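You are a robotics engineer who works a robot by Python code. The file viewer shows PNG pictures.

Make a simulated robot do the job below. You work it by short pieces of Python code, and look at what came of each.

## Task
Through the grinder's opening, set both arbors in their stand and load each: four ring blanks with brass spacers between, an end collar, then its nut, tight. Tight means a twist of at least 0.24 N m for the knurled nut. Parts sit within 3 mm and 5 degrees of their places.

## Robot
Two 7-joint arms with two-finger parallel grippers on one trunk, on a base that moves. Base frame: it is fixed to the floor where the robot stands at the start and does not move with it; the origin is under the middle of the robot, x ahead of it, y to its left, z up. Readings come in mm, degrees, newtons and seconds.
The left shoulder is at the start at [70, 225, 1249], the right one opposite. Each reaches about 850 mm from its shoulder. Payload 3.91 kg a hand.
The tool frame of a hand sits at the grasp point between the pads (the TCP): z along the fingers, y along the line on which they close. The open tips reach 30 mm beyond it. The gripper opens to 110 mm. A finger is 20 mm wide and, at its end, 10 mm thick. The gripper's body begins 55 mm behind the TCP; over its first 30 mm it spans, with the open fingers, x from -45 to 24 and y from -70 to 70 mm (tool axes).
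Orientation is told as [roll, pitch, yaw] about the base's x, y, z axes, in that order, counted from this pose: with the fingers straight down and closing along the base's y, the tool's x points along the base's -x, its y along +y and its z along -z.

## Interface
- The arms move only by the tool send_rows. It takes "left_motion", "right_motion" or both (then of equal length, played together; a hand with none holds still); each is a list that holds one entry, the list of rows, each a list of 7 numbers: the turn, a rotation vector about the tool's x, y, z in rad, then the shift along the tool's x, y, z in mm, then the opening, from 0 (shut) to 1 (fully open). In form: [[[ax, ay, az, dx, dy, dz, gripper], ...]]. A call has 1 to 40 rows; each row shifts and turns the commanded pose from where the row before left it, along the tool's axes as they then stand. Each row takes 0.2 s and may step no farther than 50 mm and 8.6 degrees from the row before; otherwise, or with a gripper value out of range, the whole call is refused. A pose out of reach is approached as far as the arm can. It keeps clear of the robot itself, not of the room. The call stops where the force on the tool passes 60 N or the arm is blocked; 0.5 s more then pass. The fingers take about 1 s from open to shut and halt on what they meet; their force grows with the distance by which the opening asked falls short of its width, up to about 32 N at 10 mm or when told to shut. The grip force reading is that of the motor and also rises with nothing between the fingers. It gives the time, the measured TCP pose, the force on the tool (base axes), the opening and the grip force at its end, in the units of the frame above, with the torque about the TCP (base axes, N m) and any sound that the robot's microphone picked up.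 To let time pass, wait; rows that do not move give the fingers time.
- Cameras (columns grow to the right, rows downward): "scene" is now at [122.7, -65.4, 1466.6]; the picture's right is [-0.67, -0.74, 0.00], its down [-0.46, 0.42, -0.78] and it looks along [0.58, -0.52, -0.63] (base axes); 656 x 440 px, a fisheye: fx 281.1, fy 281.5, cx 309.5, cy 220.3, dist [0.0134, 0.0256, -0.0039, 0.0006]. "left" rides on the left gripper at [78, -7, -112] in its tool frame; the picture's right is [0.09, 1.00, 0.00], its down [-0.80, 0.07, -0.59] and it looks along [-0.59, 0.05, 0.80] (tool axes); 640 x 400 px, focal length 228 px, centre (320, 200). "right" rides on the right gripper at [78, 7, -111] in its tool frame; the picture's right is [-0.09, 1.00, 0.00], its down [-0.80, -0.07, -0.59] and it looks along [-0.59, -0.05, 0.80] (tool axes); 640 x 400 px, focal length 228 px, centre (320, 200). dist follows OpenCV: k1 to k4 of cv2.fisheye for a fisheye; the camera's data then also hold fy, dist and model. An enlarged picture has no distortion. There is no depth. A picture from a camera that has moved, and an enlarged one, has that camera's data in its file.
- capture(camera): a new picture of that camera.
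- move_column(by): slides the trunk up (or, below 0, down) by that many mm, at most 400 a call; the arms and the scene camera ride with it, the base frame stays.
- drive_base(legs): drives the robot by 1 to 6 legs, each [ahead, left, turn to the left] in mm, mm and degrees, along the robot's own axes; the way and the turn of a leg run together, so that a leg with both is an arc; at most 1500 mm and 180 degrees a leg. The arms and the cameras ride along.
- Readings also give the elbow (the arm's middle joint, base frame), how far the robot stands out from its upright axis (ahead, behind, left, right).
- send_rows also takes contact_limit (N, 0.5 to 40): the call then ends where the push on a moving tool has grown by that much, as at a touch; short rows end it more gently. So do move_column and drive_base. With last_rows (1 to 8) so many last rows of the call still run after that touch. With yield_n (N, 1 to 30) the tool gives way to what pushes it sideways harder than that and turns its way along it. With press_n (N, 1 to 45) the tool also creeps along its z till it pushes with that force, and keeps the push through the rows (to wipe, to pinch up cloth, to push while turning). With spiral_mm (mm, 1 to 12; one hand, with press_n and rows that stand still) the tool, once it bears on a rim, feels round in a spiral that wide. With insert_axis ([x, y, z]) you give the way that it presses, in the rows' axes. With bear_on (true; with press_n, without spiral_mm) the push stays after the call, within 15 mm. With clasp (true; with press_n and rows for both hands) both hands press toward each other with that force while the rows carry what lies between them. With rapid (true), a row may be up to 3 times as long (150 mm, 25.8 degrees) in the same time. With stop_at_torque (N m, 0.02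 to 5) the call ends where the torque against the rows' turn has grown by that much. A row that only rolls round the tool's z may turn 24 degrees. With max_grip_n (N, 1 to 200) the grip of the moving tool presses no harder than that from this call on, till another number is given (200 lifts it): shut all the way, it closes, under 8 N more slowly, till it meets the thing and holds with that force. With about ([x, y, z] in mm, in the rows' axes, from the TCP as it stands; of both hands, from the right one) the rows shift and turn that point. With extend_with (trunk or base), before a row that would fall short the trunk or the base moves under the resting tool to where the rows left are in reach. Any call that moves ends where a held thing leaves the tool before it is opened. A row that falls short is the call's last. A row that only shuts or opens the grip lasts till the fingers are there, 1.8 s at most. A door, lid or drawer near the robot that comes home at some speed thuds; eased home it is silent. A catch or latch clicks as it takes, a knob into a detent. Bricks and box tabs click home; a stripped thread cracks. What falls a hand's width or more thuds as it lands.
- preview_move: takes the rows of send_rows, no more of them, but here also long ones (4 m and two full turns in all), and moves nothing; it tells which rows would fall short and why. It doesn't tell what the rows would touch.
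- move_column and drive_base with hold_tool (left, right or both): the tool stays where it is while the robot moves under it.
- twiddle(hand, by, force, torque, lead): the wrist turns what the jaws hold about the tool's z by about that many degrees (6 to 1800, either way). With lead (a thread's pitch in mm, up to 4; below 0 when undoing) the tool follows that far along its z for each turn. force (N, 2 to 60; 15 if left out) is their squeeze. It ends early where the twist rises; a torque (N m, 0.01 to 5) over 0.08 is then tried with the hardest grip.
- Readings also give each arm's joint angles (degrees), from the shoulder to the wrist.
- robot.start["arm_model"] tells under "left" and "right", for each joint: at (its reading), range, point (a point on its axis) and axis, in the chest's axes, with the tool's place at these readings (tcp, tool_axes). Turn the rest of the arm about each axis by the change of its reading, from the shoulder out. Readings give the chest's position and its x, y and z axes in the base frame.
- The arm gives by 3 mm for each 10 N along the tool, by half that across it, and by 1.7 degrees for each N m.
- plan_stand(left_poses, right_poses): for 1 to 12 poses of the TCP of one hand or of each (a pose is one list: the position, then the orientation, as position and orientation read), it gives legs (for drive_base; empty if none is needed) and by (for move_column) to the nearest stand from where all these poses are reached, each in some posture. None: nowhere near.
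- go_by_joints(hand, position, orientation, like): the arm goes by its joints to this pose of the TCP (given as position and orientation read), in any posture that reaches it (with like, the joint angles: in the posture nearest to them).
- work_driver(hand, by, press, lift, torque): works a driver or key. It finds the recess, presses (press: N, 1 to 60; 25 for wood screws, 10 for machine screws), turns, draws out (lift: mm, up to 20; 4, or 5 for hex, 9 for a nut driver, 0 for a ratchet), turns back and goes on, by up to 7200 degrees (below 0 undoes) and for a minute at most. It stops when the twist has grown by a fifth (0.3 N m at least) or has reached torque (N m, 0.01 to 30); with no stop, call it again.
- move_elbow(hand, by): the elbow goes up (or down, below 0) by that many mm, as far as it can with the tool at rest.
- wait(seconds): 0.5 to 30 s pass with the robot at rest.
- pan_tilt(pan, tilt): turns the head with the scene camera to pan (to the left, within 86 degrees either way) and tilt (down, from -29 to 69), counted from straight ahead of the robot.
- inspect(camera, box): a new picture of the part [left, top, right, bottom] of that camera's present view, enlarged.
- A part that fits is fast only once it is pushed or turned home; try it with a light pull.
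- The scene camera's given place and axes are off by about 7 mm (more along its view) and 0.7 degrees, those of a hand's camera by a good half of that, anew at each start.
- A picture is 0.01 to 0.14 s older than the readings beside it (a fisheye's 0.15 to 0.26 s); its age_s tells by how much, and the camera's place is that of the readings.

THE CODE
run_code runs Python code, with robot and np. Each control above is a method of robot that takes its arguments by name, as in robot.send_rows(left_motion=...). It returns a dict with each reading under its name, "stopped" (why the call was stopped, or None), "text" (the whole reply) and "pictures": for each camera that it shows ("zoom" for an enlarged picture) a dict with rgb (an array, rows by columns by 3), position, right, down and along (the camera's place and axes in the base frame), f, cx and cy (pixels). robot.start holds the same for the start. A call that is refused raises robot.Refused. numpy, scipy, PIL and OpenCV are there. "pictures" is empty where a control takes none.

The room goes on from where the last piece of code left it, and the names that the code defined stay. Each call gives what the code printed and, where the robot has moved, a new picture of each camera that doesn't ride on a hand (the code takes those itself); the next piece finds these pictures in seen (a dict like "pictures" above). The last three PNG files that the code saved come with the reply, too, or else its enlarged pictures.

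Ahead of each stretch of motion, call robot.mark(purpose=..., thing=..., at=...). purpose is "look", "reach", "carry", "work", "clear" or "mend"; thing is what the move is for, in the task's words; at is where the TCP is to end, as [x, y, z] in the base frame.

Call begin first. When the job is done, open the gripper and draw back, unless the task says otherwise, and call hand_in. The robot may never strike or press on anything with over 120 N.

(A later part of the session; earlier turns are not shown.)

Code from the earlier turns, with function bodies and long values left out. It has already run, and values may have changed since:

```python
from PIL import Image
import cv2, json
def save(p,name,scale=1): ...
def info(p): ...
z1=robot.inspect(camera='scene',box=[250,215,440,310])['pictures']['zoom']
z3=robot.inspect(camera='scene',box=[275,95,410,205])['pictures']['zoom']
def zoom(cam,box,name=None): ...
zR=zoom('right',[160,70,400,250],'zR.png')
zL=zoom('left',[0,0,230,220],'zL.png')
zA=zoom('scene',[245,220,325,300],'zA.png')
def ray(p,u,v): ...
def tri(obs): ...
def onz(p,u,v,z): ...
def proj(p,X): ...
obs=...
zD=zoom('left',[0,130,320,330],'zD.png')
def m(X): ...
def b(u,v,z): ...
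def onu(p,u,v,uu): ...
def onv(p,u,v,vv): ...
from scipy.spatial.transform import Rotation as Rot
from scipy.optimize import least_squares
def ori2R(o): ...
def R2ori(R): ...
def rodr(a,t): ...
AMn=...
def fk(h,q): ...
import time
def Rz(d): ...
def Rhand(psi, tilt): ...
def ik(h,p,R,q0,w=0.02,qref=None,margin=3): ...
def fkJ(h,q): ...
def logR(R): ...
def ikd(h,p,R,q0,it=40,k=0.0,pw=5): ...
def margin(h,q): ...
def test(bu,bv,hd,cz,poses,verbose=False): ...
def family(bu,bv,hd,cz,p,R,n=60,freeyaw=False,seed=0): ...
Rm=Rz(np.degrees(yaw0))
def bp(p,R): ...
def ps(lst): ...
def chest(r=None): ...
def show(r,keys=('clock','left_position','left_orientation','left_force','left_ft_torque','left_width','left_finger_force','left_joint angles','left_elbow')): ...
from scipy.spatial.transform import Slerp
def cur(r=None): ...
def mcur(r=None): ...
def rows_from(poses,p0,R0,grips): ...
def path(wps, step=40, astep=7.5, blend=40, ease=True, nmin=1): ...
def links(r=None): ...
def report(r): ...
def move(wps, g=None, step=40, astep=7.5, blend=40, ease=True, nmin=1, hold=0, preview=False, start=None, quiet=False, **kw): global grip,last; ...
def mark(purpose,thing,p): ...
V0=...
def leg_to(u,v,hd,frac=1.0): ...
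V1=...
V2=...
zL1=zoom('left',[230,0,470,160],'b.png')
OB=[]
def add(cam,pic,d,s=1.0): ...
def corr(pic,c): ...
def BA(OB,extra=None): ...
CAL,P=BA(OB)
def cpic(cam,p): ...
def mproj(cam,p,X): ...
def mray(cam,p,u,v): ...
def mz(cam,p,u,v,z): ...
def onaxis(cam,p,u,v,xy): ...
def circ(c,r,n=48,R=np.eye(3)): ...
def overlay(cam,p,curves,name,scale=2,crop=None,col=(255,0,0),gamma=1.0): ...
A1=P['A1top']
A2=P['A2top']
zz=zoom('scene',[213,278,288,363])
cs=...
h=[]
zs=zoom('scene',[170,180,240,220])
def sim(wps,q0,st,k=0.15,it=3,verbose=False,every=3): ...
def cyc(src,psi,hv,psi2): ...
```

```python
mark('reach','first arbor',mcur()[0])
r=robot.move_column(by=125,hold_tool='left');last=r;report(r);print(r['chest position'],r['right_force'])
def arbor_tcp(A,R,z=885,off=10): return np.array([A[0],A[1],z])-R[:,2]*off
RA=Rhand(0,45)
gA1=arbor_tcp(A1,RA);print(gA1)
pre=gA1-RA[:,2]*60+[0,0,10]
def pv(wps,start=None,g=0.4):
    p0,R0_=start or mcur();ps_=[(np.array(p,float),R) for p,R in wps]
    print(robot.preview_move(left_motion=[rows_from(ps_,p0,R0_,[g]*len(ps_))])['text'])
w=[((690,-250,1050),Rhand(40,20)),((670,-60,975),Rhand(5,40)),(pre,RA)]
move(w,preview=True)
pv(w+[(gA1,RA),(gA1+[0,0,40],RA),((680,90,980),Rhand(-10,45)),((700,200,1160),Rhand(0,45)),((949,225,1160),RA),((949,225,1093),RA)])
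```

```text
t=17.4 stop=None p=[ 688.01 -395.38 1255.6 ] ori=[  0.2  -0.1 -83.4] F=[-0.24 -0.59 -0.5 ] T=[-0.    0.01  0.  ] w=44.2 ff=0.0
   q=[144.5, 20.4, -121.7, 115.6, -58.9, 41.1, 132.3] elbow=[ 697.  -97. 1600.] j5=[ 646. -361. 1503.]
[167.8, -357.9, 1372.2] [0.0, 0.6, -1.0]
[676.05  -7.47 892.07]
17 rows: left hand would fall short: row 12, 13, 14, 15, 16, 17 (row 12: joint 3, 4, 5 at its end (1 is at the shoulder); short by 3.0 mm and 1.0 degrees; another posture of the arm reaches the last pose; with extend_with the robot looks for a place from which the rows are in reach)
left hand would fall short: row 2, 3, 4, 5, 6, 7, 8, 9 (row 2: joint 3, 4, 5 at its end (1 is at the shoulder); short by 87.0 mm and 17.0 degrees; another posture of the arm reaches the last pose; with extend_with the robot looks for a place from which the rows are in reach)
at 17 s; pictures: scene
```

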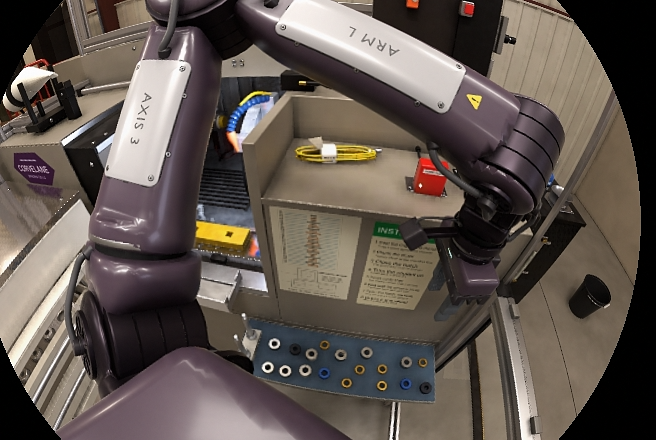

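```python
def simq(q0,q1,k=0,pw=3,n=12):
    p0,R0_,_=fk('left',q0);p1,R1,_=fk('left',q1);q=np.array(q0,float)
    for p,R in path([(p0,R0_),(p1,R1)],step=np.linalg.norm(p1-p0)/n+1e-6,astep=90,ease=False):
        if k:q=ikd('left',p,R,q,it=2,k=k,pw=pw)[0]
        q=ikd('left',p,R,q,it=8)[0]
    return q
qa=[142.0,-12.5,-125.4,59.9,-84.0,66.1,148.4];qb=[158.6,16.6,-121.9,103.7,-68.1,60.8,120.0];qc=[144.5,20.4,-121.7,115.6,-58.9,41.1,132.3]
for k in (0,0.02,0.1): print(k,simq(qa,qb,k),simq(qb,qc,k))
BOX={'wallR':([818,-700,0],[1400,-46,1290]),'side':([818,-78,0],[1400,-35,1392]),'low':([818,-700,0],[1400,700,962]),'tray':([738,26,946],[850,295,1003]),
'table':([900,-40,900],[1000,350,983]),'stand':([924,48,900],[992,282,1008]),'hatch':([825,345,0],[1400,700,1392]),'feed':([-500,298,0],[660,700,1125]),'feed2':([-500,385,0],[830,700,1260]),
'shelf':([626,-562,760],[820,32,784]),'fence':([-500,-700,0],[900,-580,2000]),'noz':([1115,-40,900],[1400,350,1330]),'chuck':([1040,250,950],[1200,400,1150])}
def boxd(X,bx):
    lo,hi=np.array(bx[0]),np.array(bx[1]);d=np.maximum(lo-X,X-hi);return np.linalg.norm(np.maximum(d,0),axis=-1)+np.minimum(d.max(-1),0)
HP=np.array([[x,y,z,0] for x in(-45,24) for y in(-70,0,70) for z in(-55,-85)]+[[x,y,z,0] for x in(-45,38) for y in(-68,0,68) for z in(-85,-118)]+[[88,-7,-125,32]]+[[x,y,z,0] for x in(-10,10) for y in(-33,33) for z in(30,-20)],float)
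def clear(q,r=None,cz=None,skip=()):
    c,Rc=chest(r);c=c.copy()
    if cz:c[2]=cz
    p,R,pts=fk('left',q);T=Rm.T@Rc;o=Rm.T@c;pts=pts@T.T+o;p=T@p+o;R=T@R
    S=[(pts[1]+(pts[3]-pts[1])*t,58,'upper') for t in np.linspace(0,1,6)]+[(pts[3]+(pts[4]-pts[3])*t,55,'fore') for t in np.linspace(0,1,8)]+[(pts[5],50,'wrist'),(pts[6],45,'wrist')]+[(p+R@h[:3],h[3],'hand') for h in HP]
    X=np.array([s[0] for s in S]);rad=np.array([s[1] for s in S]);best=(1e9,)
    for n,bx in BOX.items():
        if n in skip: continue
        d=boxd(X,bx)-rad;i=d.argmin()
        if d[i]<best[0]:best=(round(d[i]),n,S[i][2])
    return best
def stand_now(r=None):
    c,Rc=chest(r);c=m(c);return (c[0],c[1],np.degrees(np.arctan2(Rc[1,0],Rc[0,0]))+29.3,c[2])
st=stand_now();print(st)
fam=family(*st,pre,RA,n=80)
for mg,q,pts in sorted(fam,key=lambda o:o[1][0])[::2]: print(round(margin('left',q)),np.round(q),np.round(pts[3]),clear(q))
```

```text
0 [ 154.27   18.1  -116.73  102.32  -75.67   57.82  116.73] [ 144.57   20.37 -121.78  115.61  -58.8    41.13  132.34]
0.02 [ 153.3    18.39 -115.57  102.02  -77.23   57.12  116.11] [ 140.78   22.03 -117.58  114.93  -64.22   39.27  130.47]
0.1 [ 151.3    18.96 -113.19  101.41  -80.31   55.65  114.94] [ 133.65   24.37 -109.75  113.66  -73.39   35.58  127.6 ]
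(np.float64(321.4832033950219), np.float64(-229.99521719999953), np.float64(-33.209911733994076), np.float64(1372.2))
0 [ -66.   62.  -39.  130.   78.  -27. -133.] [ 532.  213. 1294.] (78, 'tray', 'hand')
0 [ -66.   62.  -40.  130.   78.  -27. -133.] [ 532.  213. 1294.] (78, 'tray', 'hand')
2 [ -64.   63.  -41.  129.   79.  -27. -133.] [ 537.  212. 1293.] (78, 'tray', 'hand')
3 [ -60.   65.  -46.  129.   81.  -28. -132.] [ 549.  209. 1289.] (78, 'tray', 'hand')
1 [ -58.   66.  -50.  129.   83.  -29. -132.] [ 557.  207. 1286.] (78, 'tray', 'hand')
1 [  45.   64. -134.  129.  -81. -114.   48.] [ 723.   96. 1261.] (78, 'tray', 'hand')
0 [  50.  -19.  141.  129.   84. -115.  -12.] [ 632. -262. 1175.] (78, 'tray', 'hand')
1 [  51.  -17.  143.  129.   82. -114.  -12.] [ 639. -260. 1178.] (78, 'tray', 'hand')
2 [  54.  -15.  145.  130.   77. -112.  -11.] [ 656. -255. 1186.] (78, 'tray', 'hand')
1 [  55.   60. -146.  130.  -72. -111.   46.] [ 743.   70. 1266.] (71, 'side', 'upper')
0 [  55.   60. -147.  130.  -72. -111.   46.] [ 744.   68. 1266.] (70, 'side', 'upper')
0 [  55.   60. -147.  130.  -72. -111.   46.] [ 744.   68. 1266.] (69, 'side', 'upper')
0 [ 110.  122.  147.  130.   74.  -25. -134.] [ 512.  216. 1300.] (78, 'tray', 'hand')
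4 [ 112.  120.  143.  130.   76.  -26. -133.] [ 524.  215. 1297.] (78, 'tray', 'hand')
0 [ 124.  114.  129.  129.   84.  -29. -132.] [ 560.  206. 1285.] (78, 'tray', 'hand')
at 17 s; pictures: none, as the robot has not moved
```

```python
def track(wps,q0,st,step=45,astep=8,full=False):
    bu,bv,hd,cz=st;Rb=Rz(hd);c=np.array([bu,bv,cz]);q=np.array(q0,float)
    sv=AMn['left']['rng'].copy();lo,hi=sv.T;AMn['left']['rng']=np.array([[-999,999]]*7,float)
    try:
        out=[]
        for p,R in path([(np.array(p,float),R) for p,R in wps],step=step,astep=astep,ease=False):
            q,e,pts=ikd('left',Rb.T@(p-c),Rb.T@R,q,it=4 if not full else 10)
            out.append((np.minimum(q-lo,hi-q).min()-e,q,p,pts@Rb.T+c))
    finally: AMn['left']['rng']=sv
    return out
def qat(st,p,R,elbow_z):
    # posture with a chosen elbow height (elbow out to the left)
    bu,bv,hd,cz=st;Rb=Rz(hd);c=np.array([bu,bv,cz])
    def f(q):
        pp,RR,pts=fk('left',q);return np.r_[pp-Rb.T@(np.array(p)-c),logR(RR.T@Rb.T@R)*200,(pts[3][2]+cz-elbow_z)*.3]
    s=least_squares(f,[30,65,-85,115,-10,-50,-50.],max_nfev=40);return s.x,np.linalg.norm(s.fun)
def legs(H,psiH):
    h=(H,Rhand(psiH,35));L={}
    for k,psi in (('B1',-35),('S1',-15),('S6',-25)):
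        s=P[k];L[k]=[h,((min(s[0]-20,700),s[1]+20,900),Rhand(psi,35)),((s[0]-9,s[1],815),Rhand(psi,35))]
    L['A2']=[h,((700,10,935),RA),(arbor_tcp(A2,RA),RA)]
    for k,hv,psi in (('R',105,-20),('L',225,-10)):
        L[k]=[h,((H[0]+20,max(hv-30,H[1]),1055),Rhand(psi,35)),((860,hv,1120),Rhand(psi,35)),((915,hv,1195),Rhand(psi,35)),((947,hv,1185),Rhand(psi,35)),((947,hv,1050),Rhand(psi,35))]
    return L
t0=time.time()
for st_ in [st,(270,-230,-33.2,1372),(220,-230,-33.2,1372),(220,-230,-33.2,1320)]:
    H=(695,110,985)
    for ez in (-90,-40,10):
        qH,e=qat(st_,H,Rhand(-25,35),st_[3]+ez);L=legs(H,-25)
        print(np.round(st_),ez,np.round(qH),round(e,1),{k:round(min(o[0] for o in track(w,qH,st_))) for k,w in L.items()})
print(time.time()-t0)
```

```text
[ 321. -230.  -33. 1372.] -90 [-113.  134.  -46.  115.  111.  -35.  -85.] 0.0 {'B1': -57, 'S1': -54, 'S6': -74, 'A2': -53, 'R': -48, 'L': -56}
[ 321. -230.  -33. 1372.] -40 [-99. 126. -49. 117.  99. -28. -85.] 0.0 {'B1': -60, 'S1': -59, 'S6': -75, 'A2': -58, 'R': -32, 'L': -37}
[ 321. -230.  -33. 1372.] 10 [-80. 118. -56. 119.  86. -21. -87.] 0.0 {'B1': -21, 'S1': -65, 'S6': -78, 'A2': -13, 'R': -17, 'L': -20}
[ 270. -230.  -33. 1372.] -90 [ 106.  163. -123.  120.  -45.   -5. -132.] 0.0 {'B1': -24, 'S1': -39, 'S6': -74, 'A2': -38, 'R': -15, 'L': -16}
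[ 270. -230.  -33. 1372.] -40 [  96.  156. -127.  121.  -33.   -2. -127.] 0.0 {'B1': -24, 'S1': -46, 'S6': -83, 'A2': -26, 'R': -10, 'L': -11}
[ 270. -230.  -33. 1372.] 10 [  84.  148. -129.  122.  -19.    0. -120.] 0.0 {'B1': -34, 'S1': -55, 'S6': -90, 'A2': -22, 'R': -3, 'L': -6}
[ 220. -230.  -33. 1372.] -90 [ 108.  152. -124.  115.  -42.   -6. -126.] 0.0 {'B1': -21, 'S1': -47, 'S6': -83, 'A2': -22, 'R': -4, 'L': -5}
[ 220. -230.  -33. 1372.] -40 [  97.  145. -126.  116.  -31.   -3. -120.] 0.0 {'B1': -31, 'S1': -56, 'S6': -88, 'A2': -19, 'R': 1, 'L': -1}
[ 220. -230.  -33. 1372.] 10 [  84.  138. -127.  117.  -18.   -0. -113.] 0.0 {'B1': -44, 'S1': -67, 'S6': -91, 'A2': -27, 'R': 7, 'L': 4}
[ 220. -230.  -33. 1320.] -90 [ 108.  154. -114.  121.  -53.   -6. -121.] 0.0 {'B1': -13, 'S1': -49, 'S6': -90, 'A2': -25, 'R': -5, 'L': -7}
[ 220. -230.  -33. 1320.] -40 [  97.  150. -115.  122.  -42.   -2. -116.] 0.0 {'B1': -20, 'S1': -57, 'S6': -96, 'A2': -13, 'R': -2, 'L': -4}
[ 220. -230.  -33. 1320.] 10 [  85.  145. -116.  122.  -31.    1. -111.] 0.0 {'B1': -29, 'S1': -71, 'S6': -13, 'A2': -15, 'R': 1, 'L': -1}
4.299975872039795
at 17 s; pictures: none, as the robot has not moved
```

```python
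def uniq(fam,d=12):
    o=[]
    for f in fam:
        if all(np.abs(f[1]-g[1]).max()>d for g in o):o.append(f)
    return o
t0=time.time()
for st_ in [st,(240,-230,-33.2,1350)]:
    H=(695,110,985);L=legs(H,-25)
    for mg,q,pts in sorted(uniq(family(*st_,H,Rhand(-25,35),n=70)),key=lambda o:o[1][0]):
        print(np.round(st_),np.round(q),np.round(pts[3]),{k:round(min(o[0] for o in track(w,q,st_))) for k,w in L.items()})
print(time.time()-t0)
```

```text
[ 321. -230.  -33. 1372.] [ -64.   -0.   65.  123.  -60.   -8. -145.] [ 288.   83. 1232.] {'B1': -17, 'S1': -37, 'S6': -60, 'A2': -9, 'R': 0, 'L': -3}
[ 321. -230.  -33. 1372.] [-62. 114. -67. 121.  77. -16. -89.] [ 737.  107. 1414.] {'B1': 4, 'S1': 6, 'S6': -2, 'A2': 6, 'R': -13, 'L': -4}
[ 321. -230.  -33. 1372.] [ -52.   -5.   73.  121.  -72.  -13. -149.] [ 302.   47. 1183.] {'B1': -26, 'S1': -50, 'S6': -77, 'A2': -18, 'R': -3, 'L': 1}
[ 321. -230.  -33. 1372.] [   1.  113. -111.  123.   53.   -5.  -97.] [ 649.  167. 1472.] {'B1': 17, 'S1': 11, 'S6': 7, 'A2': 8, 'R': -2, 'L': 5}
[ 321. -230.  -33. 1372.] [  16.  116. -121.  124.   46.   -3. -100.] [ 617.  180. 1481.] {'B1': 17, 'S1': 11, 'S6': 7, 'A2': 5, 'R': 1, 'L': 6}
[ 321. -230.  -33. 1372.] [  28.  -14.  111.  125.   33. -113.   46.] [ 585. -193. 1108.] {'B1': -6, 'S1': -74, 'S6': -128, 'A2': -13, 'R': -4, 'L': -2}
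[ 321. -230.  -33. 1372.] [  35.  -11.  118.  125.   19. -112.   52.] [ 615. -200. 1123.] {'B1': -9, 'S1': -67, 'S6': -124, 'A2': -15, 'R': -3, 'L': -1}
[ 321. -230.  -33. 1372.] [  41.  126. -132.  125.   30.    1. -107.] [ 542.  199. 1486.] {'B1': -14, 'S1': 0, 'S6': 6, 'A2': -49, 'R': 6, 'L': 6}
[ 321. -230.  -33. 1372.] [  48.   -2.  133.  126.  -15. -112.   67.] [ 685. -190. 1163.] {'B1': -16, 'S1': -55, 'S6': -82, 'A2': -22, 'R': -3, 'L': 0}
[ 321. -230.  -33. 1372.] [  54.    5.  140.  125.  -34. -113.   75.] [ 719. -169. 1186.] {'B1': -20, 'S1': -46, 'S6': -59, 'A2': -27, 'R': -5, 'L': -1}
[ 321. -230.  -33. 1372.] [  66.  144. -136.  126.    3.    4. -119.] [ 421.  203. 1452.] {'B1': -45, 'S1': -62, 'S6': -87, 'A2': -31, 'R': -3, 'L': -5}
[ 321. -230.  -33. 1372.] [110.  64. 118. 120.  81. -18. -88.] [ 746.   97. 1402.] {'B1': -3, 'S1': -13, 'S6': -44, 'A2': 3, 'R': -6, 'L': -7}
[ 321. -230.  -33. 1372.] [122.  67. 110. 121.  75. -15. -90.] [ 731.  112. 1420.] {'B1': 12, 'S1': 4, 'S6': -40, 'A2': 11, 'R': 2, 'L': 0}
[ 321. -230.  -33. 1372.] [137.  68. 100. 122.  69. -12. -92.] [ 713.  128. 1437.] {'B1': 17, 'S1': 1, 'S6': -37, 'A2': 10, 'R': 11, 'L': 7}
[ 321. -230.  -33. 1372.] [150.  69.  91. 122.  65. -10. -93.] [ 697.  140. 1449.] {'B1': 9, 'S1': -6, 'S6': -35, 'A2': 5, 'R': 13, 'L': 13}
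[ 321. -230.  -33. 1372.] [170.  68.  77. 123.  58.  -7. -96.] [ 668.  157. 1465.] {'B1': -8, 'S1': -18, 'S6': -32, 'A2': -13, 'R': 1, 'L': 1}
[ 240. -230.  -33. 1350.] [-57. 127. -67. 117.  70. -16. -72.] [ 677.   56. 1433.] {'B1': -3, 'S1': -37, 'S6': -46, 'A2': 11, 'R': -11, 'L': 2}
[ 240. -230.  -33. 1350.] [ -55.   14.   67.  118.  -66.  -14. -134.] [ 276.  126. 1180.] {'B1': -3, 'S1': -7, 'S6': -4, 'A2': 5, 'R': 3, 'L': 5}
[ 240. -230.  -33. 1350.] [-20. 121. -84. 120.  49.  -6. -80.] [ 607.  122. 1478.] {'B1': 17, 'S1': 13, 'S6': 10, 'A2': 17, 'R': -2, 'L': 8}
[ 240. -230.  -33. 1350.] [  4. 121. -97. 121.  37.  -3. -86.] [ 556.  155. 1487.] {'B1': 17, 'S1': 13, 'S6': 10, 'A2': 17, 'R': 6, 'L': 11}
[ 240. -230.  -33. 1350.] [  22.  -11.   92.  120.   42. -110.   56.] [ 493. -166. 1072.] {'B1': -10, 'S1': -31, 'S6': -29, 'A2': -10, 'R': 0, 'L': 2}
[ 240. -230.  -33. 1350.] [  34.  126. -112.  122.   19.    1.  -95.] [ 479.  191. 1476.] {'B1': 17, 'S1': 13, 'S6': 10, 'A2': 17, 'R': 9, 'L': 9}
[ 240. -230.  -33. 1350.] [  41.   -8.  112.  122.   -4. -107.   78.] [ 567. -202. 1120.] {'B1': -7, 'S1': -30, 'S6': -54, 'A2': -9, 'R': 3, 'L': 5}
[ 240. -230.  -33. 1350.] [  53.    0.  126.  121.  -38. -110.   94.] [ 624. -190. 1161.] {'B1': -6, 'S1': -42, 'S6': -51, 'A2': -10, 'R': 1, 'L': 3}
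[ 240. -230.  -33. 1350.] [  62.   11.  136.  118.  -65. -115.  106.] [ 669. -155. 1200.] {'B1': -10, 'S1': -41, 'S6': -46, 'A2': -9, 'R': -5, 'L': -2}
[ 240. -230.  -33. 1350.] [  66.  136. -122.  122.   -6.    2. -107.] [ 380.  213. 1423.] {'B1': -81, 'S1': -5, 'S6': 7, 'A2': -32, 'R': 6, 'L': 3}
[ 240. -230.  -33. 1350.] [  79.  142. -123.  122.  -18.    1. -112.] [ 339.  212. 1383.] {'B1': -40, 'S1': -68, 'S6': -26, 'A2': -23, 'R': 2, 'L': -1}
[ 240. -230.  -33. 1350.] [107.  48. 118. 116.  81. -22. -68.] [ 702.   20. 1395.] {'B1': -34, 'S1': -58, 'S6': -80, 'A2': -22, 'R': -1, 'L': -1}
[ 240. -230.  -33. 1350.] [120.  52. 115. 117.  72. -17. -71.] [ 683.   49. 1426.] {'B1': -49, 'S1': -67, 'S6': -90, 'A2': -16, 'R': 9, 'L': 7}
[ 240. -230.  -33. 1350.] [138.  57. 107. 119.  61. -11. -76.] [ 650.   86. 1458.] {'B1': 4, 'S1': -16, 'S6': -109, 'A2': 14, 'R': 19, 'L': 19}
[ 240. -230.  -33. 1350.] [163.  59.  94. 120.  47.  -6. -81.] [ 600.  127. 1480.] {'B1': 2, 'S1': -16, 'S6': -45, 'A2': -5, 'R': 5, 'L': 5}
12.30760145187378
at 17 s; pictures: none, as the robot has not moved
```

```python
ML=AMn['left'];LO,HI=ML['rng'].T.copy()
Ks=[np.array([[0,-a[2],a[1]],[a[2],0,-a[0]],[-a[1],a[0],0]]) for a in ML['ax']]
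def fkB(Q):
    N=len(Q);R=np.tile(np.eye(3),(N,1,1));t=np.zeros((N,3));pts=[];axs=[];A=np.radians(Q-ML['at'])
    for i in range(7):
        pts.append(R@ML['pt'][i]+t);axs.append(R@ML['ax'][i])
        Ri=np.eye(3)+np.sin(A[:,i])[:,None,None]*Ks[i]+(1-np.cos(A[:,i]))[:,None,None]*(Ks[i]@Ks[i])
        t=t+np.einsum('nij,nj->ni',R,ML['pt'][i]-Ri@ML['pt'][i]);R=R@Ri
    p=R@ML['tcp']+t;pts=np.stack(pts,1);axs=np.stack(axs,1)
    J=np.concatenate([np.cross(axs,p[:,None]-pts),axs*200],2).transpose(0,2,1)
    return p,R@ML['T'],pts,J
def ikB(Q,p,R,it=3,lam=25,cap=80):
    Q=Q.copy()
    for _ in range(it):
        pp,RR,pts,J=fkB(Q);e=np.concatenate([p-pp,Rot.from_matrix(R@RR.transpose(0,2,1)).as_rotvec()*200],1)
        n=np.linalg.norm(e,axis=1);e=e*np.minimum(1,cap/(n+1e-9))[:,None]
        Q+=np.degrees(np.einsum('nji,nj->ni',J,np.linalg.solve(J@J.transpose(0,2,1)+lam*np.eye(6),e[...,None])[...,0]))
    return Q,n,pts
def RzB(d): return Rot.from_euler('z',np.asarray(d)[:,None],degrees=True).as_matrix()
LO2=LO.copy();LO2[1]=-15
def trackB(wps,Q,ST,step=45,astep=8):
    Rb=RzB(ST[:,2]);c=ST[:,[0,1,3]];Rt=Rb.transpose(0,2,1);w=np.full(len(Q),99.);cl=np.full(len(Q),999.)
    for p,R in path([(np.array(p,float),R) for p,R in wps],step=step,astep=astep,ease=False):
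        Q,e,pts=ikB(Q,np.einsum('nij,nj->ni',Rt,p-c),Rt@R,it=3)
        w=np.minimum(w,np.minimum(Q-LO2,HI-Q).min(1)-np.maximum(e-2,0))
        pts=np.einsum('nij,nkj->nki',Rb,pts)+c[:,None]
        X=np.stack([pts[:,3]+(pts[:,4]-pts[:,3])*t for t in(0,.25,.5,.75,1)],1)
        for k in('side','hatch','feed','feed2','wallR'): cl=np.minimum(cl,boxd(X,BOX[k]).min(1)-55)
    return w,cl,Q
def seedB(ST,p,R,rs):
    N=len(ST);Rt=RzB(ST[:,2]).transpose(0,2,1);c=ST[:,[0,1,3]]
    Q=LO+(HI-LO)*rs.rand(N,7)
    Q,e,_=ikB(Q,np.einsum('nij,nj->ni',Rt,np.array(p)-c),Rt@R,it=30)
    Q=(Q+180)%360-180
    ok=(e<1)&(np.minimum(Q-LO2,HI-Q).min(1)>8)
    return ST[ok],Q[ok]
def legs2(psiH,psiR,psiL):
    H=(745,-55,985);h=(H,Rhand(psiH,35));L={}
    for k,psi in (('B1',-30),('S1',-15),('S6',-25),('C2',-40)):
        s=P[k];L[k]=[h,((s[0]-9,s[1]+20,880),Rhand(psi,35)),((s[0]-9,s[1],815),Rhand(psi,35))]
    for k,hv,psi in (('R',105,psiR),('L',225,psiL)):
        L[k]=[h,((760,-30,1060),Rhand(psiH,35)),((780,70,1075),Rhand(psi,35)),((870,hv,1130),Rhand(psi,35)),((915,hv,1195),Rhand(psi,35)),((947,hv,1185),Rhand(psi,35)),((947,hv,1050),Rhand(psi,35))]
    return h,L
rs=np.random.RandomState(1);t0=time.time()
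N=12000
ST=np.stack([rs.uniform(120,330,N),rs.uniform(-240,-100,N),rs.uniform(-45,5,N),rs.uniform(1200,1440,N)],1)
h,L=legs2(-20,-15,-5)
ST,Q=seedB(ST,*h,rs);print(len(ST),time.time()-t0)
out={k:trackB(w,Q,ST) for k,w in L.items()}
W=np.stack([o[0] for o in out.values()],1);CLR=np.stack([o[1] for o in out.values()],1).min(1)
sc=np.minimum(W.min(1),CLR-15)
print(time.time()-t0,list(L))
for i in np.argsort(-sc)[:25]: print(np.round(ST[i]),np.round(Q[i]),np.round(W[i]),round(CLR[i]))
```

```text
2291 7.571319341659546
17.13764715194702 ['B1', 'S1', 'S6', 'C2', 'R', 'L']
[ 142. -232.  -36. 1359.] [ 42. 104. -85. 116. -13. -21. -73.] [28. 31. 24. 28. 26. 26.] 69
[ 134. -223.  -45. 1402.] [  47.  106. -105.  111.    0.  -20.  -73.] [25. 36. 27. 32. 23. 23.] 89
[ 160. -240.  -45. 1420.] [  38.  105. -104.  112.   10.  -21.  -74.] [28. 35. 31. 31. 24. 23.] 84
[ 135. -190.  -42. 1354.] [  59.  107. -100.  118.  -17.  -24.  -71.] [25. 29. 22. 26. 23. 23.] 77
[ 197. -220.  -43. 1439.] [  9.  99. -81. 114.  16. -28. -74.] [32. 33. 20. 29. 21. 23.] 74
[ 169. -237.  -43. 1393.] [ 11. 109. -79. 117.  11. -22. -69.] [29. 29. 27. 26. 19. 19.] 82
[ 128. -225.  -39. 1324.] [ 20. 112. -65. 118. -12. -17. -64.] [25. 28. 26. 25. 19. 19.] 90
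[ 122. -206.  -42. 1330.] [ 30. 112. -75. 118. -12. -19. -65.] [25. 28. 26. 25. 19. 19.] 88
[ 203. -231.  -35. 1395.] [ 14. 102. -73. 121.   3. -28. -75.] [25. 27. 21. 23. 19. 19.] 77
[ 172. -233.  -32. 1366.] [  0. 104. -50. 119.  -6. -24. -69.] [26. 28. 18. 25. 21. 21.] 82
[ 186. -208.  -38. 1378.] [  52.  105. -102.  122.   -7.  -28.  -76.] [23. 25. 21. 22. 18. 18.] 76
[ 204. -239.  -35. 1412.] [ -6. 102. -58. 118.   8. -27. -74.] [28. 29. 18. 26. 18. 21.] 77
[ 131. -200.  -38. 1281.] [ 28. 114. -61. 123. -23. -18. -60.] [18. 23. 21. 20. 17. 17.] 86
[ 181. -226.  -39. 1425.] [ 31.  99. -93. 114.   6. -26. -76.] [32. 33. 17. 30. 25. 24.] 80
[ 245. -239.  -33. 1423.] [ 16.  98. -82. 121.  12. -31. -83.] [26. 26. 16. 23. 16. 16.] 73
[ 156. -225.  -28. 1297.] [ -6. 109. -28. 122. -22. -20. -60.] [21. 26. 16. 20. 19. 19.] 71
[ 158. -194.  -45. 1366.] [ 46. 111. -99. 121.  -6. -25. -71.] [23. 26. 23. 22. 17. 16.] 80
[ 149. -177.  -44. 1369.] [  5. 109. -62. 120.  -1. -26. -61.] [25. 28. 22. 24. 16. 16.] 77
[ 161. -240.  -39. 1309.] [ 50. 117. -90. 125. -18. -18. -72.] [19. 21. 19. 18. 16. 16.] 86
[ 142. -220.  -37. 1378.] [ 50. 101. -95. 114. -12. -23. -74.] [30. 33. 16. 30. 27. 27.] 72
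[ 149. -158.  -38. 1300.] [ 13. 108. -47. 125. -25. -26. -55.] [17. 23. 17. 19. 16. 15.] 77
[ 145. -124.  -45. 1294.] [ 64. 108. -90. 127. -36. -30. -58.] [15. 21. 17. 18. 15. 15.] 65
[ 155. -169.  -42. 1336.] [ 23. 110. -69. 124. -12. -27. -61.] [20. 23. 21. 20. 16. 15.] 77
[ 163. -220.  -27. 1297.] [ -0. 104. -29. 122. -28. -22. -62.] [20. 25. 15. 22. 20. 20.] 67
[ 231. -220.  -38. 1435.] [  33.   97. -101.  119.   14.  -31.  -82.] [28. 29. 15. 25. 18. 18.] 72
at 17 s; pictures: none, as the robot has not moved
```

```python
rs=np.random.RandomState(2);t0=time.time()
N=14000
ST=np.stack([rs.choice([200,240,280,321.5],N),np.full(N,-230.),rs.choice([-33.2,-39],N),rs.choice([1372,1410,1444],N)],1)
h,L=legs2(-20,-15,-5)
L['A2']=[h,((700,-10,950),RA),(arbor_tcp(A2,RA),RA)]
RA1=Rhand(-20,35)
L['A1']=[h,((670,-10,960),RA1),(arbor_tcp(A1,RA1),RA1)]
ST,Q=seedB(ST,*h,rs);print(len(ST),time.time()-t0)
out={k:trackB(w,Q,ST) for k,w in L.items()}
W=np.stack([o[0] for o in out.values()],1);CLR=np.stack([o[1] for o in out.values()],1).min(1)
sc=np.minimum(W.min(1),CLR-15)
print(time.time()-t0,list(L))
for s in np.unique(ST,axis=0):
    idx=np.where((ST==s).all(1))[0];i=idx[sc[idx].argmax()];print(np.round(ST[i]),np.round(Q[i]),np.round(W[i]),round(CLR[i]))
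```

```text
2949 7.667987108230591
20.729740619659424 ['B1', 'S1', 'S6', 'C2', 'R', 'L', 'A2', 'A1']
[ 200. -230.  -39. 1372.] [  52.  110. -106.  124.   -3.  -26.  -79.] [19. 22. 20. 19. 16. 16. 19. 18.] 79
[ 200. -230.  -39. 1410.] [  47.  103. -108.  119.    5.  -27.  -80.] [24. 28. 23. 25. 20. 20. 24. 22.] 78
[ 200. -230.  -39. 1444.] [  9.  97. -78. 113.  13. -27. -77.] [34. 34. 12. 31. 24. 24. 31. 30.] 77
[ 200. -230.  -33. 1372.] [  63.  104. -108.  123.  -11.  -28.  -80.] [18. 24. 19. 21. 18. 18. 20. 18.] 70
[ 200. -230.  -33. 1410.] [ 19.  97. -75. 117.   0. -28. -77.] [28. 30. 12. 27. 21. 21. 26. 24.] 76
[ 200. -230.  -33. 1444.] [ -1.  92. -59. 112.   4. -28. -80.] [ 34.  36. -59.  27.  25.  25.  32.  30.] 75
[ 240. -230.  -39. 1372.] [ 17. 111. -86. 130.  14. -29. -77.] [17. 17. 14. 14. 10. 10. 14. 13.] 74
[ 240. -230.  -39. 1410.] [ 12. 104. -85. 124.  18. -31. -79.] [23. 23. 20. 20. 14. 14. 21. 20.] 72
[ 240. -230.  -39. 1444.] [ 21.  97. -95. 118.  20. -31. -82.] [29. 29. 18. 26. 19. 19. 27. 26.] 71
[ 240. -230.  -33. 1372.] [  60.  107. -112.  129.   -4.  -31.  -84.] [14. 18. 16. 15. 11. 11. 14. 12.] 70
[ 240. -230.  -33. 1410.] [  51.   99. -110.  123.    5.  -31.  -85.] [22. 25. 15. 21. 15. 15. 21. 20.] 71
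[ 240. -230.  -33. 1444.] [ 15.  93. -81. 117.  12. -32. -84.] [30. 31.  3. 27. 19. 19. 27. 26.] 71
[ 280. -230.  -39. 1372.] [ 19. 111. -96. 134.  23. -32. -86.] [13. 12.  9.  9.  4.  4. 10. 10.] 61
[ 280. -230.  -39. 1410.] [ 14. 103. -94. 128.  28. -33. -87.] [20. 19. 16. 16.  9.  9. 17. 16.] 67
[ 280. -230.  -39. 1444.] [ 14.  96. -95. 122.  30. -34. -88.] [26. 25. 20. 22. 14. 14. 19. 23.] 66
[ 280. -230.  -33. 1372.] [  57.  109. -117.  134.    5.  -33.  -90.] [ 8. 13. 11. 10.  5.  5.  6.  5.] 39
[ 280. -230.  -33. 1410.] [ -1. 100. -71. 128.  20. -35. -85.] [20. 20. 17. 17. 10.  9. 17. 16.] 66
[ 280. -230.  -33. 1444.] [ 24.  93. -97. 122.  21. -35. -89.] [26. 26. 10. 23. 14. 14. 24. 22.] 67
[ 322. -230.  -39. 1410.] [  3. 100. -93. 131.  42. -36. -95.] [17. 16. 13. 13.  3.  5.  3. 14.] 61
[ 322. -230.  -39. 1444.] [ -5.  93. -85. 125.  42. -36. -95.] [24. 22. 18. 19.  8. 10.  8. 21.] 58
[ 322. -230.  -33. 1410.] [  0.  99. -81. 131.  32. -37. -95.] [17. 16. 13. 13.  5.  5. 12. 13.] 61
[ 322. -230.  -33. 1444.] [ -5.  92. -77. 125.  33. -37. -96.] [24. 23. 10. 19. 10. 10. 16. 20.] 60
at 17 s; pictures: none, as the robot has not moved
```

```python
rs=np.random.RandomState(3);t0=time.time()
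N=9000
ST=np.stack([rs.choice([240,260],N),np.full(N,-230.),rs.choice([-35,-39],N),rs.choice([1410,1440],N)],1)
h,L=legs2(-20,-15,-5)
L['A2']=[h,((700,-10,950),RA),(arbor_tcp(A2,RA),RA)]
L['A1']=[h,((670,-10,960),RA1),(arbor_tcp(A1,RA1),RA1)]
L['N1']=[h,((720,-141,900),Rhand(90,10)),((739,-141,860),Rhand(170,0)),((739,-141,812),Rhand(170,0))]
for k,hv in (('nR',105),('nL',225)):
    L[k]=[h,((730,-30,1060),Rhand(60,10)),((780,80,1075),Rhand(90,5)),((870,hv,1130),Rhand(90,0)),((915,hv,1195),Rhand(90,0)),((956,hv,1190),Rhand(90,0)),((956,hv,1140),Rhand(90,0))]
ST,Q=seedB(ST,*h,rs);print(len(ST),time.time()-t0)
out={k:trackB(w,Q,ST) for k,w in L.items()}
W=np.stack([o[0] for o in out.values()],1);CLR=np.stack([o[1] for o in out.values()],1).min(1)
sc=np.minimum(W.min(1),CLR-15);sc2=np.minimum(W[:,:8].min(1),CLR-15)
print(time.time()-t0,list(L))
for s in np.unique(ST,axis=0):
    idx=np.where((ST==s).all(1))[0]
    for ss in (sc,sc2):
        i=idx[ss[idx].argmax()];print(np.round(ST[i]),np.round(Q[i]),np.round(W[i]),round(CLR[i]),np.round(out['nL'][2][i]))
```

```text
2037 6.008872747421265
28.41313362121582 ['B1', 'S1', 'S6', 'C2', 'R', 'L', 'A2', 'A1', 'N1', 'nR', 'nL']
[ 240. -230.  -39. 1410.] [ -41.    2.   45.  122.  -46.  -41. -142.] [ -5.   1.  -4. -15.   0.   4.  -1.   7.  -3. -14.  -9.] 24 [  29.   55.   66.   41.  -41. -104.  -87.]
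[ 240. -230.  -39. 1410.] [ -58.   25.   35.  123.  -29.  -33. -124.] [  5.  14.  13.  12.   1.  -2.   5.  -2.   1. -35. -55.] 8 [-79. 111.  19.  19. -67.  57.  -2.]
[ 240. -230.  -39. 1440.] [-51. 108. -33. 118.  30. -34. -70.] [ 8. 11.  4.  3.  6. 15. 10.  7. -4. 17. 17.] 12 [-49. 112. -28.  45. -21.  58.  41.]
[ 240. -230.  -39. 1440.] [ -53.   19.   32.  118.  -27.  -33. -133.] [ 10.  19.   7.   4.   7.   6.  10.   4.  -2. -17. -24.] 28 [ 27.  55.  66.  38. -42. -99. -85.]
[ 240. -230.  -35. 1410.] [ -38.    5.   41.  122.  -46.  -44. -143.] [ -4.   2.  -1. -11.  -1.   2.   3.  10.  -3. -11.  -5.] 31 [  34.   50.   57.   45.  -29. -104.  -96.]
[ 240. -230.  -35. 1410.] [ -46.   17.   35.  122.  -38.  -39. -133.] [  7.  16.   7.   3.   7.   9.  14.   8.  -0. -15. -66.] 31 [  34.   50.   56.   46.  -26. -104.  -99.]
[ 240. -230.  -35. 1440.] [-47. 103. -28. 118.  21. -33. -74.] [13. 16.  7. 16.  7. 16. 14. 11. 16. 18.  6.] 22 [-60. 115. -12.  42. -30.  58.  35.]
[ 240. -230.  -35. 1440.] [-44. 102. -30. 118.  20. -33. -76.] [18. 23.  8. 22.  7. 17. 18. 15. 17. 18.  6.] 22 [-60. 115. -11.  42. -31.  57.  34.]
[ 260. -230.  -39. 1410.] [  9. 103. -85. 126.  23. -32. -82.] [ 21.  21.  18.  18.  11.  11.  19.  18.  15. -11.  11.] -4 [-38. 107. -13.  41. -60.  47.   7.]
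[ 260. -230.  -39. 1410.] [ -57.   17.   36.  126.  -31.  -34. -130.] [  5.  14.   9.  -0.   2.  -1.   5.  -1.  -4. -39. -39.] 5 [-54. 104.  12.  31. -73.  40.  -5.]
[ 260. -230.  -39. 1440.] [-54. 107. -33. 120.  34. -36. -74.] [ 6.  9.  7.  7.  4. 13.  7.  5. -1. 14. 14.] 21 [-37. 114. -38.  53. -20.  54.  41.]
[ 260. -230.  -39. 1440.] [-54. 107. -33. 120.  34. -36. -74.] [ 6. 10.  8.  9.  4. 13.  8.  5. -2. 14. 14.] 20 [-37. 114. -38.  53. -20.  54.  41.]
[ 260. -230.  -35. 1410.] [ -45.    7.   37.  125.  -40.  -41. -140.] [ -1.   4.  -2. -12.   3.   5.   5.  10.  -5. -14.  -8.] 23 [  32.   47.   63.   51.  -37. -109.  -92.]
[ 260. -230.  -35. 1410.] [ -50.   15.   34.  125.  -35.  -38. -134.] [  6.  13.   5.  -3.   8.  10.  11.   5.  -4. -40. -29.] 20 [  33.   48.   64.   49.  -43. -109.  -86.]
[ 260. -230.  -35. 1440.] [-40. 100. -37. 120.  23. -34. -80.] [23. 27.  9. 24.  6. 15. 23. 19.  6. 16. 16.] 21 [-48. 115. -19.  50. -33.  52.  32.]
[ 260. -230.  -35. 1440.] [-39.  99. -37. 120.  23. -34. -80.] [24. 27.  9. 24.  6. 15. 24. 20.  3. 16. 16.] 21 [-48. 114. -19.  50. -33.  52.  32.]
at 17 s; pictures: none, as the robot has not moved
```

```python
lg=leg_to(256,-226,-37);print(lg)
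mark('reach','first arbor',(610,-420,1322))
r=robot.drive_base(legs=[lg]);last=r
r=robot.move_column(by=66);last=r;report(r);print(r['chest position'],r['right_force'],r['trunk travel left (down, up)'],r['stands out'])
st=stand_now();print(st)
q0=np.array(r['left_joint angles'])
RA1=Rhand(-10,40);gA1=arbor_tcp(A1,RA1);pre=gA1-RA1[:,2]*50+[0,0,15]
def tcp_m(q,r=None):
    c,Rc=chest(r);p,R,pts=fk('left',q);return Rm.T@(Rc@p+c),Rm.T@Rc@R,(pts@Rc.T+c)@Rm
for mg,q,pts in sorted(uniq(family(*st,pre,RA1,n=80)),key=lambda o:o[1][0]):
    ts=np.linspace(0,1,21);cl=min(clear(q0+(q-q0)*t) for t in ts)
    X=np.array([tcp_m(q0+(q-q0)*t)[0] for t in ts]);d=(X[-1]-X[0]);d/=np.linalg.norm(d);dev=np.linalg.norm((X-X[0])-np.outer((X-X[0])@d,d),axis=1).max()
    print(round(margin('left',q)),np.round(q),np.round(pts[3]),cl,'dev',round(dev),'minz',round(X[:,2].min()))
```

```text
[-52.83263302643586, -37.515675834746865, -3.800000000000012]
t=20.4 stop=None p=[ 612.47 -419.54 1321.6 ] ori=[  0.2  -0.2 -87. ] F=[-0.5   0.07  0.  ] T=[-0.04 -0.03  0.  ] w=44.2 ff=0.0
   q=[144.6, 20.4, -121.6, 115.4, -59.2, 41.3, 132.1] elbow=[ 639. -123. 1665.] j5=[ 572. -383. 1569.]
[110.4, -326.6, 1436.7] [-0.2, -0.2, 0.6] [-934.0, 6.0] [458.0, 265.0, 385.0, 296.0]
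(np.float64(256.10875641767933), np.float64(-230.79000170325799), np.float64(-36.99581850433087), np.float64(1436.7))
2 [ -64.   75.  -31.  117.   54.  -31. -106.] [ 563.  183. 1382.] (-12, 'fence', 'hand') dev 198 minz 940
7 [ -57.  -16.   38.  119.  -23.  -19. -162.] [ 215.   -5. 1264.] (-33, 'fence', 'hand') dev 335 minz 946
24 [ -42.   80.  -57.  116.   59.  -34. -102.] [ 593.  167. 1379.] (-1, 'fence', 'hand') dev 203 minz 939
23 [ -25.   82.  -76.  116.   61.  -36. -101.] [ 606.  159. 1378.] (9, 'fence', 'hand') dev 207 minz 938
19 [  12.   82. -116.  115.   65.  -38.  -98.] [ 627.  143. 1374.] (19, 'side', 'upper') dev 208 minz 938
17 [  25.   80. -130.  115.   67.  -39.  -97.] [ 635.  136. 1372.] (21, 'side', 'upper') dev 206 minz 939
3 [  37.   78. -144.  115.   69.  -41.  -95.] [ 646.  125. 1369.] (24, 'side', 'upper') dev 204 minz 939
4 [ 56.   3. 143. 114.  77. -91. -22.] [ 653. -211. 1255.] (-19, 'tray', 'hand') dev 790 minz 946
1 [ 59.   4. 146. 116.  63. -89. -12.] [ 664. -214. 1271.] (-20, 'tray', 'hand') dev 799 minz 946
11 [ 126.  102.  136.  116.   57.  -33. -104.] [ 581.  174. 1381.] (-17, 'feed', 'hand') dev 871 minz 925
20 [ 150.   99.  110.  116.   61.  -35. -101.] [ 602.  161. 1378.] (-31, 'feed', 'hand') dev 874 minz 931
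at 20 s; pictures: scene
```

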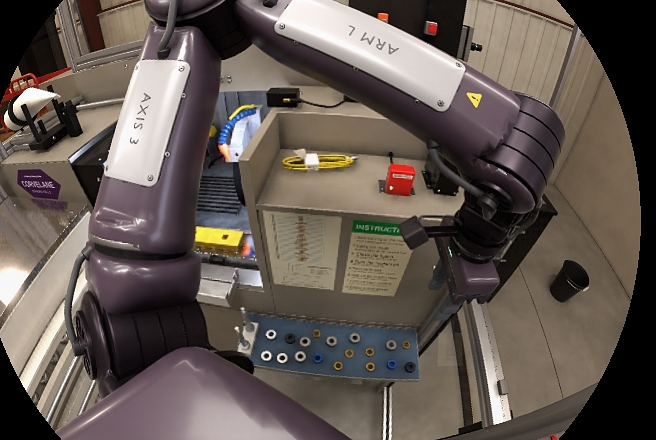

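```python
def simpath(wps,q0=None,start=None,step=40,astep=7.5,blend=40,r=None):
    # least-motion prediction in the present chest frame; returns poses and joint rows
    c,Rc=chest(r);T=Rm.T@Rc;o=Rm.T@c
    q=np.array(last['left_joint angles'] if q0 is None else q0,float)[None]
    st0=start or (mcur() if q0 is None else tcp_m(q0)[:2])
    ps_=path([st0]+[(np.array(p,float),R) for p,R in wps],step,astep,blend);Qs=[];Es=[]
    for p,R in ps_:
        q,e,_=ikB(q,(T.T@(p-o))[None],(T.T@R)[None],it=5,cap=20);Qs.append(q[0]);Es.append(e[0])
    return ps_,np.array(Qs),np.array(Es)
def evalpath(wps,verbose=True,skip=(),**k):
    ps_,Qs,Es=simpath(wps,**k);mg=np.minimum(Qs-LO2,HI-Qs)
    cl=min(clear(q,skip=skip) for q in Qs)
    if verbose: print(len(Qs),'rows; margin',round(mg.min()),'j',mg.min(0).argmin()+1,'err',round(Es.max(),1),'clear',cl,'end',np.round(Qs[-1]),'elbow',np.round(tcp_m(Qs[-1])[2][3]))
    return mg.min()-max(Es.max()-3,0),cl,Qs
def batch_paths(WP,q0,N=22):
    # WP: list of waypoint lists (same start); all resampled to N steps
    c,Rc=chest();T=Rm.T@Rc;o=Rm.T@c;Pp=[];RR=[]
    for w in WP:
        Pw=np.array([x[0] for x in w],float);Rs=Rot.from_matrix(np.array([x[1] for x in w]))
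        d=np.maximum(np.linalg.norm(np.diff(Pw,axis=0),axis=1)/40,np.degrees((Rs[:-1].inv()*Rs[1:]).magnitude())/7.5);S=np.r_[0,np.cumsum(d)]
        s=np.linspace(0,S[-1],N+1)[1:];s[-1]=S[-1]
        Pp.append(np.stack([np.interp(s,S,Pw[:,k]) for k in range(3)],1));RR.append(Slerp(S,Rs)(s).as_matrix())
    Pp=np.array(Pp);RR=np.array(RR);Q=np.tile(q0,(len(WP),1)).astype(float);w=np.full(len(WP),99.);cl=np.full(len(WP),999.)
    for i in range(N):
        Q,e,pts=ikB(Q,(Pp[:,i]-o)@T,T.T@RR[:,i],it=4,cap=40)
        w=np.minimum(w,np.minimum(Q-LO2,HI-Q).min(1)-np.maximum(e-2,0));pts=pts@T.T+o
        X=np.stack([pts[:,3]+(pts[:,4]-pts[:,3])*t for t in(0,.25,.5,.75,1)]+[pts[:,5]],1)
        Hh=Pp[:,i][:,None]+np.einsum('nij,kj->nki',RR[:,i],HP[:,:3])
        for k in BOX:
            cl=np.minimum(cl,boxd(X,BOX[k]).min(1)-55)
            if k not in('shelf','stand','table'): cl=np.minimum(cl,(boxd(Hh,BOX[k])-HP[:,3]).min(1))
    return w,cl,Q,pts
rs=np.random.RandomState(0);s0=mcur();WP=[];PAR=[]
for i in range(1500):
    a=[rs.uniform(600,720),rs.uniform(-420,100),rs.uniform(1000,1320),rs.uniform(-30,100),rs.uniform(0,50)]
    c_=[rs.uniform(600,720),rs.uniform(-200,150),rs.uniform(980,1150),rs.uniform(-70,40),rs.uniform(10,60)]
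    PAR.append(a+c_);WP.append([s0,(a[:3],Rhand(*a[3:])),(c_[:3],Rhand(*c_[3:])),(pre,RA1)])
w,cl,Q,pts=batch_paths(WP,q0,N=28);PAR=np.array(PAR)
sc=np.minimum(w,cl-25)
for i in np.argsort(-sc)[:15]:print(np.round(PAR[i]),round(w[i]),round(cl[i]),np.round(Q[i]))
```

```text
[ 635. -160. 1067.   81.   10.  666.  -54.  988.  -25.   49.] -28 27 [  58.   25. -175.  111.  -93.  -94.  101.]
[ 606.  -86. 1310.   81.   15.  673.  -42. 1079.   -8.   47.] -29 24 [  59.   24. -176.  111.  -91.  -93.   99.]
[ 639. -397. 1148.   37.   24.  617. -163. 1109.   12.   25.] -32 56 [  59.   23. -176.  112.  -89.  -93.   99.]
[ 686. -388. 1118.   -3.   26.  693. -155. 1148.  -19.   49.] -32 20 [  60.   21. -179.  113.  -82.  -91.   94.]
[ 696. -151. 1042.   86.   24.  649.   -8. 1016.  -33.   47.] -32 24 [  57.   30. -170.  110. -101.  -98.  103.]
[ 638.  -41. 1182.   73.   42.  701.  -55. 1052.   32.   43.] -32 46 [  59.   24. -175.  111.  -92.  -94.  100.]
[ 667. -326. 1242.   53.    1.  608. -168. 1022.  -40.   44.] -32 43 [  61.   20. -179.  113.  -80.  -91.   93.]
[ 694.  -38. 1078.   21.   43.  609.   -2. 1000.   39.   32.] -33 58 [  61.   20. -180.  113.  -79.  -91.   92.]
[ 665. -239. 1311.   88.   24.  621. -118.  982.   26.   28.] -33 63 [  61.   20. -180.  113.  -79.  -91.   92.]
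[ 691. -303. 1191.  -27.   42.  622. -198. 1031.   31.   23.] -33 63 [  60.   20. -179.  113.  -82.  -91.   94.]
[ 669. -150. 1302.   27.   44.  669.  -58. 1039.   29.   38.] -34 60 [  57.   27. -172.  110.  -98.  -96.  103.]
[ 711. -200. 1103.   50.    7.  709.   77. 1001.   31.   54.] -34 -8 [  61.   19. -181.  114.  -76.  -90.   90.]
[ 632. -368. 1166.   61.    5.  687. -192. 1099.   35.   33.] -34 61 [  58.   25. -174.  111.  -94.  -95.  101.]
[ 619.  -76. 1141.  -20.   35.  630. -186.  990.  -63.   55.] -35 48 [  62.   18. -182.  114.  -72.  -90.   87.]
[ 710. -204. 1148.   22.   37.  648.  -21.  991.    8.   37.] -35 62 [  61.   20. -180.  113.  -79.  -91.   92.]
at 20 s; pictures: none, as the robot has not moved
```

```python
goals=[q for mg,q,pts in family(*st,pre,RA1,n=120) if -30<q[0]<20 and q[1]>60]
goals=sorted(goals,key=lambda q:q[0]);print(np.round(goals))
qg=min(goals,key=lambda q:abs(q[0]+0))
rs=np.random.RandomState(1);WP=[];PAR=[]
for i in range(1500):
    a=[rs.uniform(560,720),rs.uniform(-440,-100),rs.uniform(950,1320),rs.uniform(-70,100),rs.uniform(0,40)]
    PAR.append(a);WP.append([s0,(a[:3],Rhand(*a[3:]))])
w,cl,Q,pts=batch_paths(WP,q0,N=16);PAR=np.array(PAR)
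c,Rc=chest();T=Rm.T@Rc;o=Rm.T@c
def jclear(Qa,qb):
    cl=np.full(len(Qa),999.);XS=[]
    for t in np.linspace(0,1,21):
        p,R,pts,_=fkB(Qa+(qb-Qa)*t);pts=pts@T.T+o;p=p@T.T+o;R=T@R;XS.append(p)
        X=np.stack([pts[:,3]+(pts[:,4]-pts[:,3])*t for t in(0,.25,.5,.75,1)]+[pts[:,5]],1)
        Hh=p[:,None]+np.einsum('nij,kj->nki',R,HP[:,:3])
        for k in BOX: cl=np.minimum(cl,np.minimum(boxd(X,BOX[k]).min(1)-55,(boxd(Hh,BOX[k])-HP[:,3]).min(1)))
    XS=np.stack(XS,1);d=XS[:,-1]-XS[:,0];d/=np.linalg.norm(d,axis=1)[:,None];Y=XS-XS[:,:1]
    dev=np.linalg.norm(Y-np.einsum('nk,ni->nki',np.einsum('nki,ni->nk',Y,d),d),axis=2).max(1)
    return cl,dev,XS
cl2,dev,XS=jclear(Q,qg)
sc=np.minimum(np.minimum(w*3,cl),cl2)-np.maximum(dev-60,0)*.3
for i in np.argsort(-sc)[:10]:print(np.round(PAR[i]),round(w[i]),round(cl[i]),np.round(Q[i]),round(cl2[i]),round(dev[i]),np.round(XS[i,[7,14,18]]).tolist())
```

```text
[[ -25.   82.  -76.  116.   61.  -36. -101.]
 [ -22.   82.  -79.  116.   62.  -36. -100.]
 [  -8.   82.  -95.  116.   63.  -37.  -99.]
 [   2.   82. -105.  115.   64.  -37.  -99.]
 [   3.   82. -106.  115.   64.  -37.  -99.]
 [   3.   82. -106.  115.   64.  -37.  -99.]
 [  12.   82. -116.  115.   65.  -38.  -98.]
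 [  19.   81. -123.  115.   66.  -39.  -97.]
 [  19.   81. -124.  115.   66.  -39.  -97.]
 [  20.   81. -124.  115.   66.  -39.  -97.]]
[ 575. -400. 1068.   92.    8.] 12 98 [ 112.    3. -135.  109.  -48.   14.  138.] 40 143 [[439.0, -458.0, 1018.0], [560.0, -326.0, 940.0], [624.0, -116.0, 920.0]]
[ 583. -412. 1098.   65.    8.] 12 85 [ 119.    0. -135.  111.  -46.   16.  116.] 38 154 [[438.0, -476.0, 1047.0], [566.0, -346.0, 956.0], [627.0, -123.0, 923.0]]
[ 584. -422. 1157.   74.   14.] 12 58 [ 125.   -3. -131.  107.  -54.   31.  122.] 36 171 [[444.0, -493.0, 1075.0], [572.0, -370.0, 969.0], [632.0, -133.0, 924.0]]
[ 562. -354. 1137.   22.   15.] 11 107 [ 132.   -4. -133.  129.  -47.   10.   88.] 34 172 [[383.0, -470.0, 1127.0], [558.0, -387.0, 1007.0], [629.0, -142.0, 933.0]]
[ 561. -277. 1090.   93.    2.] 6 115 [ 118.   24. -141.  138.  -47.   -5.  139.] 19 121 [[440.0, -397.0, 1064.0], [565.0, -303.0, 969.0], [625.0, -110.0, 931.0]]
[ 590. -419. 1090.   48.    4.] 9 76 [ 119.    1. -138.  112.  -41.   13.   98.] 38 151 [[446.0, -478.0, 1045.0], [569.0, -341.0, 955.0], [628.0, -121.0, 923.0]]
[ 590. -412. 1141.    7.    1.] 8 83 [ 130.    5. -139.  119.  -36.   17.   59.] 28 145 [[456.0, -491.0, 1101.0], [588.0, -358.0, 985.0], [636.0, -128.0, 931.0]]
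[ 605. -412. 1143.   97.   16.] 14 61 [ 120.    2. -133.  104.  -56.   33.  137.] 36 182 [[467.0, -472.0, 1041.0], [573.0, -346.0, 950.0], [630.0, -125.0, 921.0]]
[ 601. -377. 1125.   97.    5.] 13 108 [ 121.   14. -134.  118.  -50.   16.  140.] 24 151 [[475.0, -456.0, 1061.0], [584.0, -329.0, 963.0], [633.0, -118.0, 927.0]]
[ 580. -383. 1087.   33.    2.] 7 105 [ 121.    5. -140.  120.  -38.    7.   84.] 32 143 [[437.0, -463.0, 1060.0], [568.0, -338.0, 965.0], [628.0, -120.0, 927.0]]
at 20 s; pictures: none, as the robot has not moved
```

```python
def selfmotion(q,dirn,n=200,ds=3):
    q=np.array(q,float);p,R,_=fk('left',q);out=[];prev=None
    for i in range(n):
        J=fkJ('left',q)[3];v=np.linalg.svd(J)[2][-1]
        if prev is None:
            dz=fk('left',q+v)[2][3][2]-fk('left',q)[2][3][2];v=v*np.sign(dz)*dirn
        elif v@prev<0:v=-v
        prev=v;q=ikB((q+v*ds)[None],p[None],R[None],it=2)[0][0]
        if np.minimum(q-LO,HI-q).min()<0:break
        out.append(q.copy())
    return np.array(out)
for q in selfmotion(q0,-1)[::8]:
    print(np.round(q),np.round(tcp_m(q)[2][3]),clear(q)[0],end=' -> ')
    evalpath([((650,-300,1030),Rhand(30,15)),((660,-80,975),Rhand(0,35)),(pre,RA1)],q0=q)
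print()
for V_ in [((640,-400,1000),Rhand(30,15)),((640,-400,950),Rhand(-10,25))]:
    _,_,Qs=evalpath([V_])
    for q in selfmotion(Qs[-1],-1)[::8]:
        print(np.round(q),np.round(tcp_m(q)[2][3]),clear(q)[0],end=' -> ')
        evalpath([((660,-80,975),Rhand(-10,35)),(pre,RA1)],q0=q)
```

```text
[ 143.   21. -120.  115.  -61.   41.  131.] [ 644. -123. 1660.] 115 -> 18 rows; margin -40 j 3 err 0.0 clear (62, 'tray', 'hand') end [  66.   14. -187.  117.  -50.  -88.   71.] elbow [ 696. -184. 1300.]
[ 132.   25. -108.  113.  -76.   35.  127.] [ 681. -130. 1620.] 115 -> 18 rows; margin -45 j 3 err 0.0 clear (62, 'tray', 'hand') end [  68.   11. -192.  119.  -32.  -88.   57.] elbow [ 695. -198. 1308.]

10 rows; margin -4 j 3 err 0.0 clear (81, 'fence', 'hand') end [ 108.  -11. -151.  100.  -39.    6.   81.] elbow [ 635. -311. 1509.]
16 rows; margin -15 j 3 err 0.0 clear (82, 'fence', 'hand') end [ 101.  -24. -162.  101.  -34.  -15.   56.] elbow [ 587. -352. 1470.]
at 20 s; pictures: none, as the robot has not moved
```

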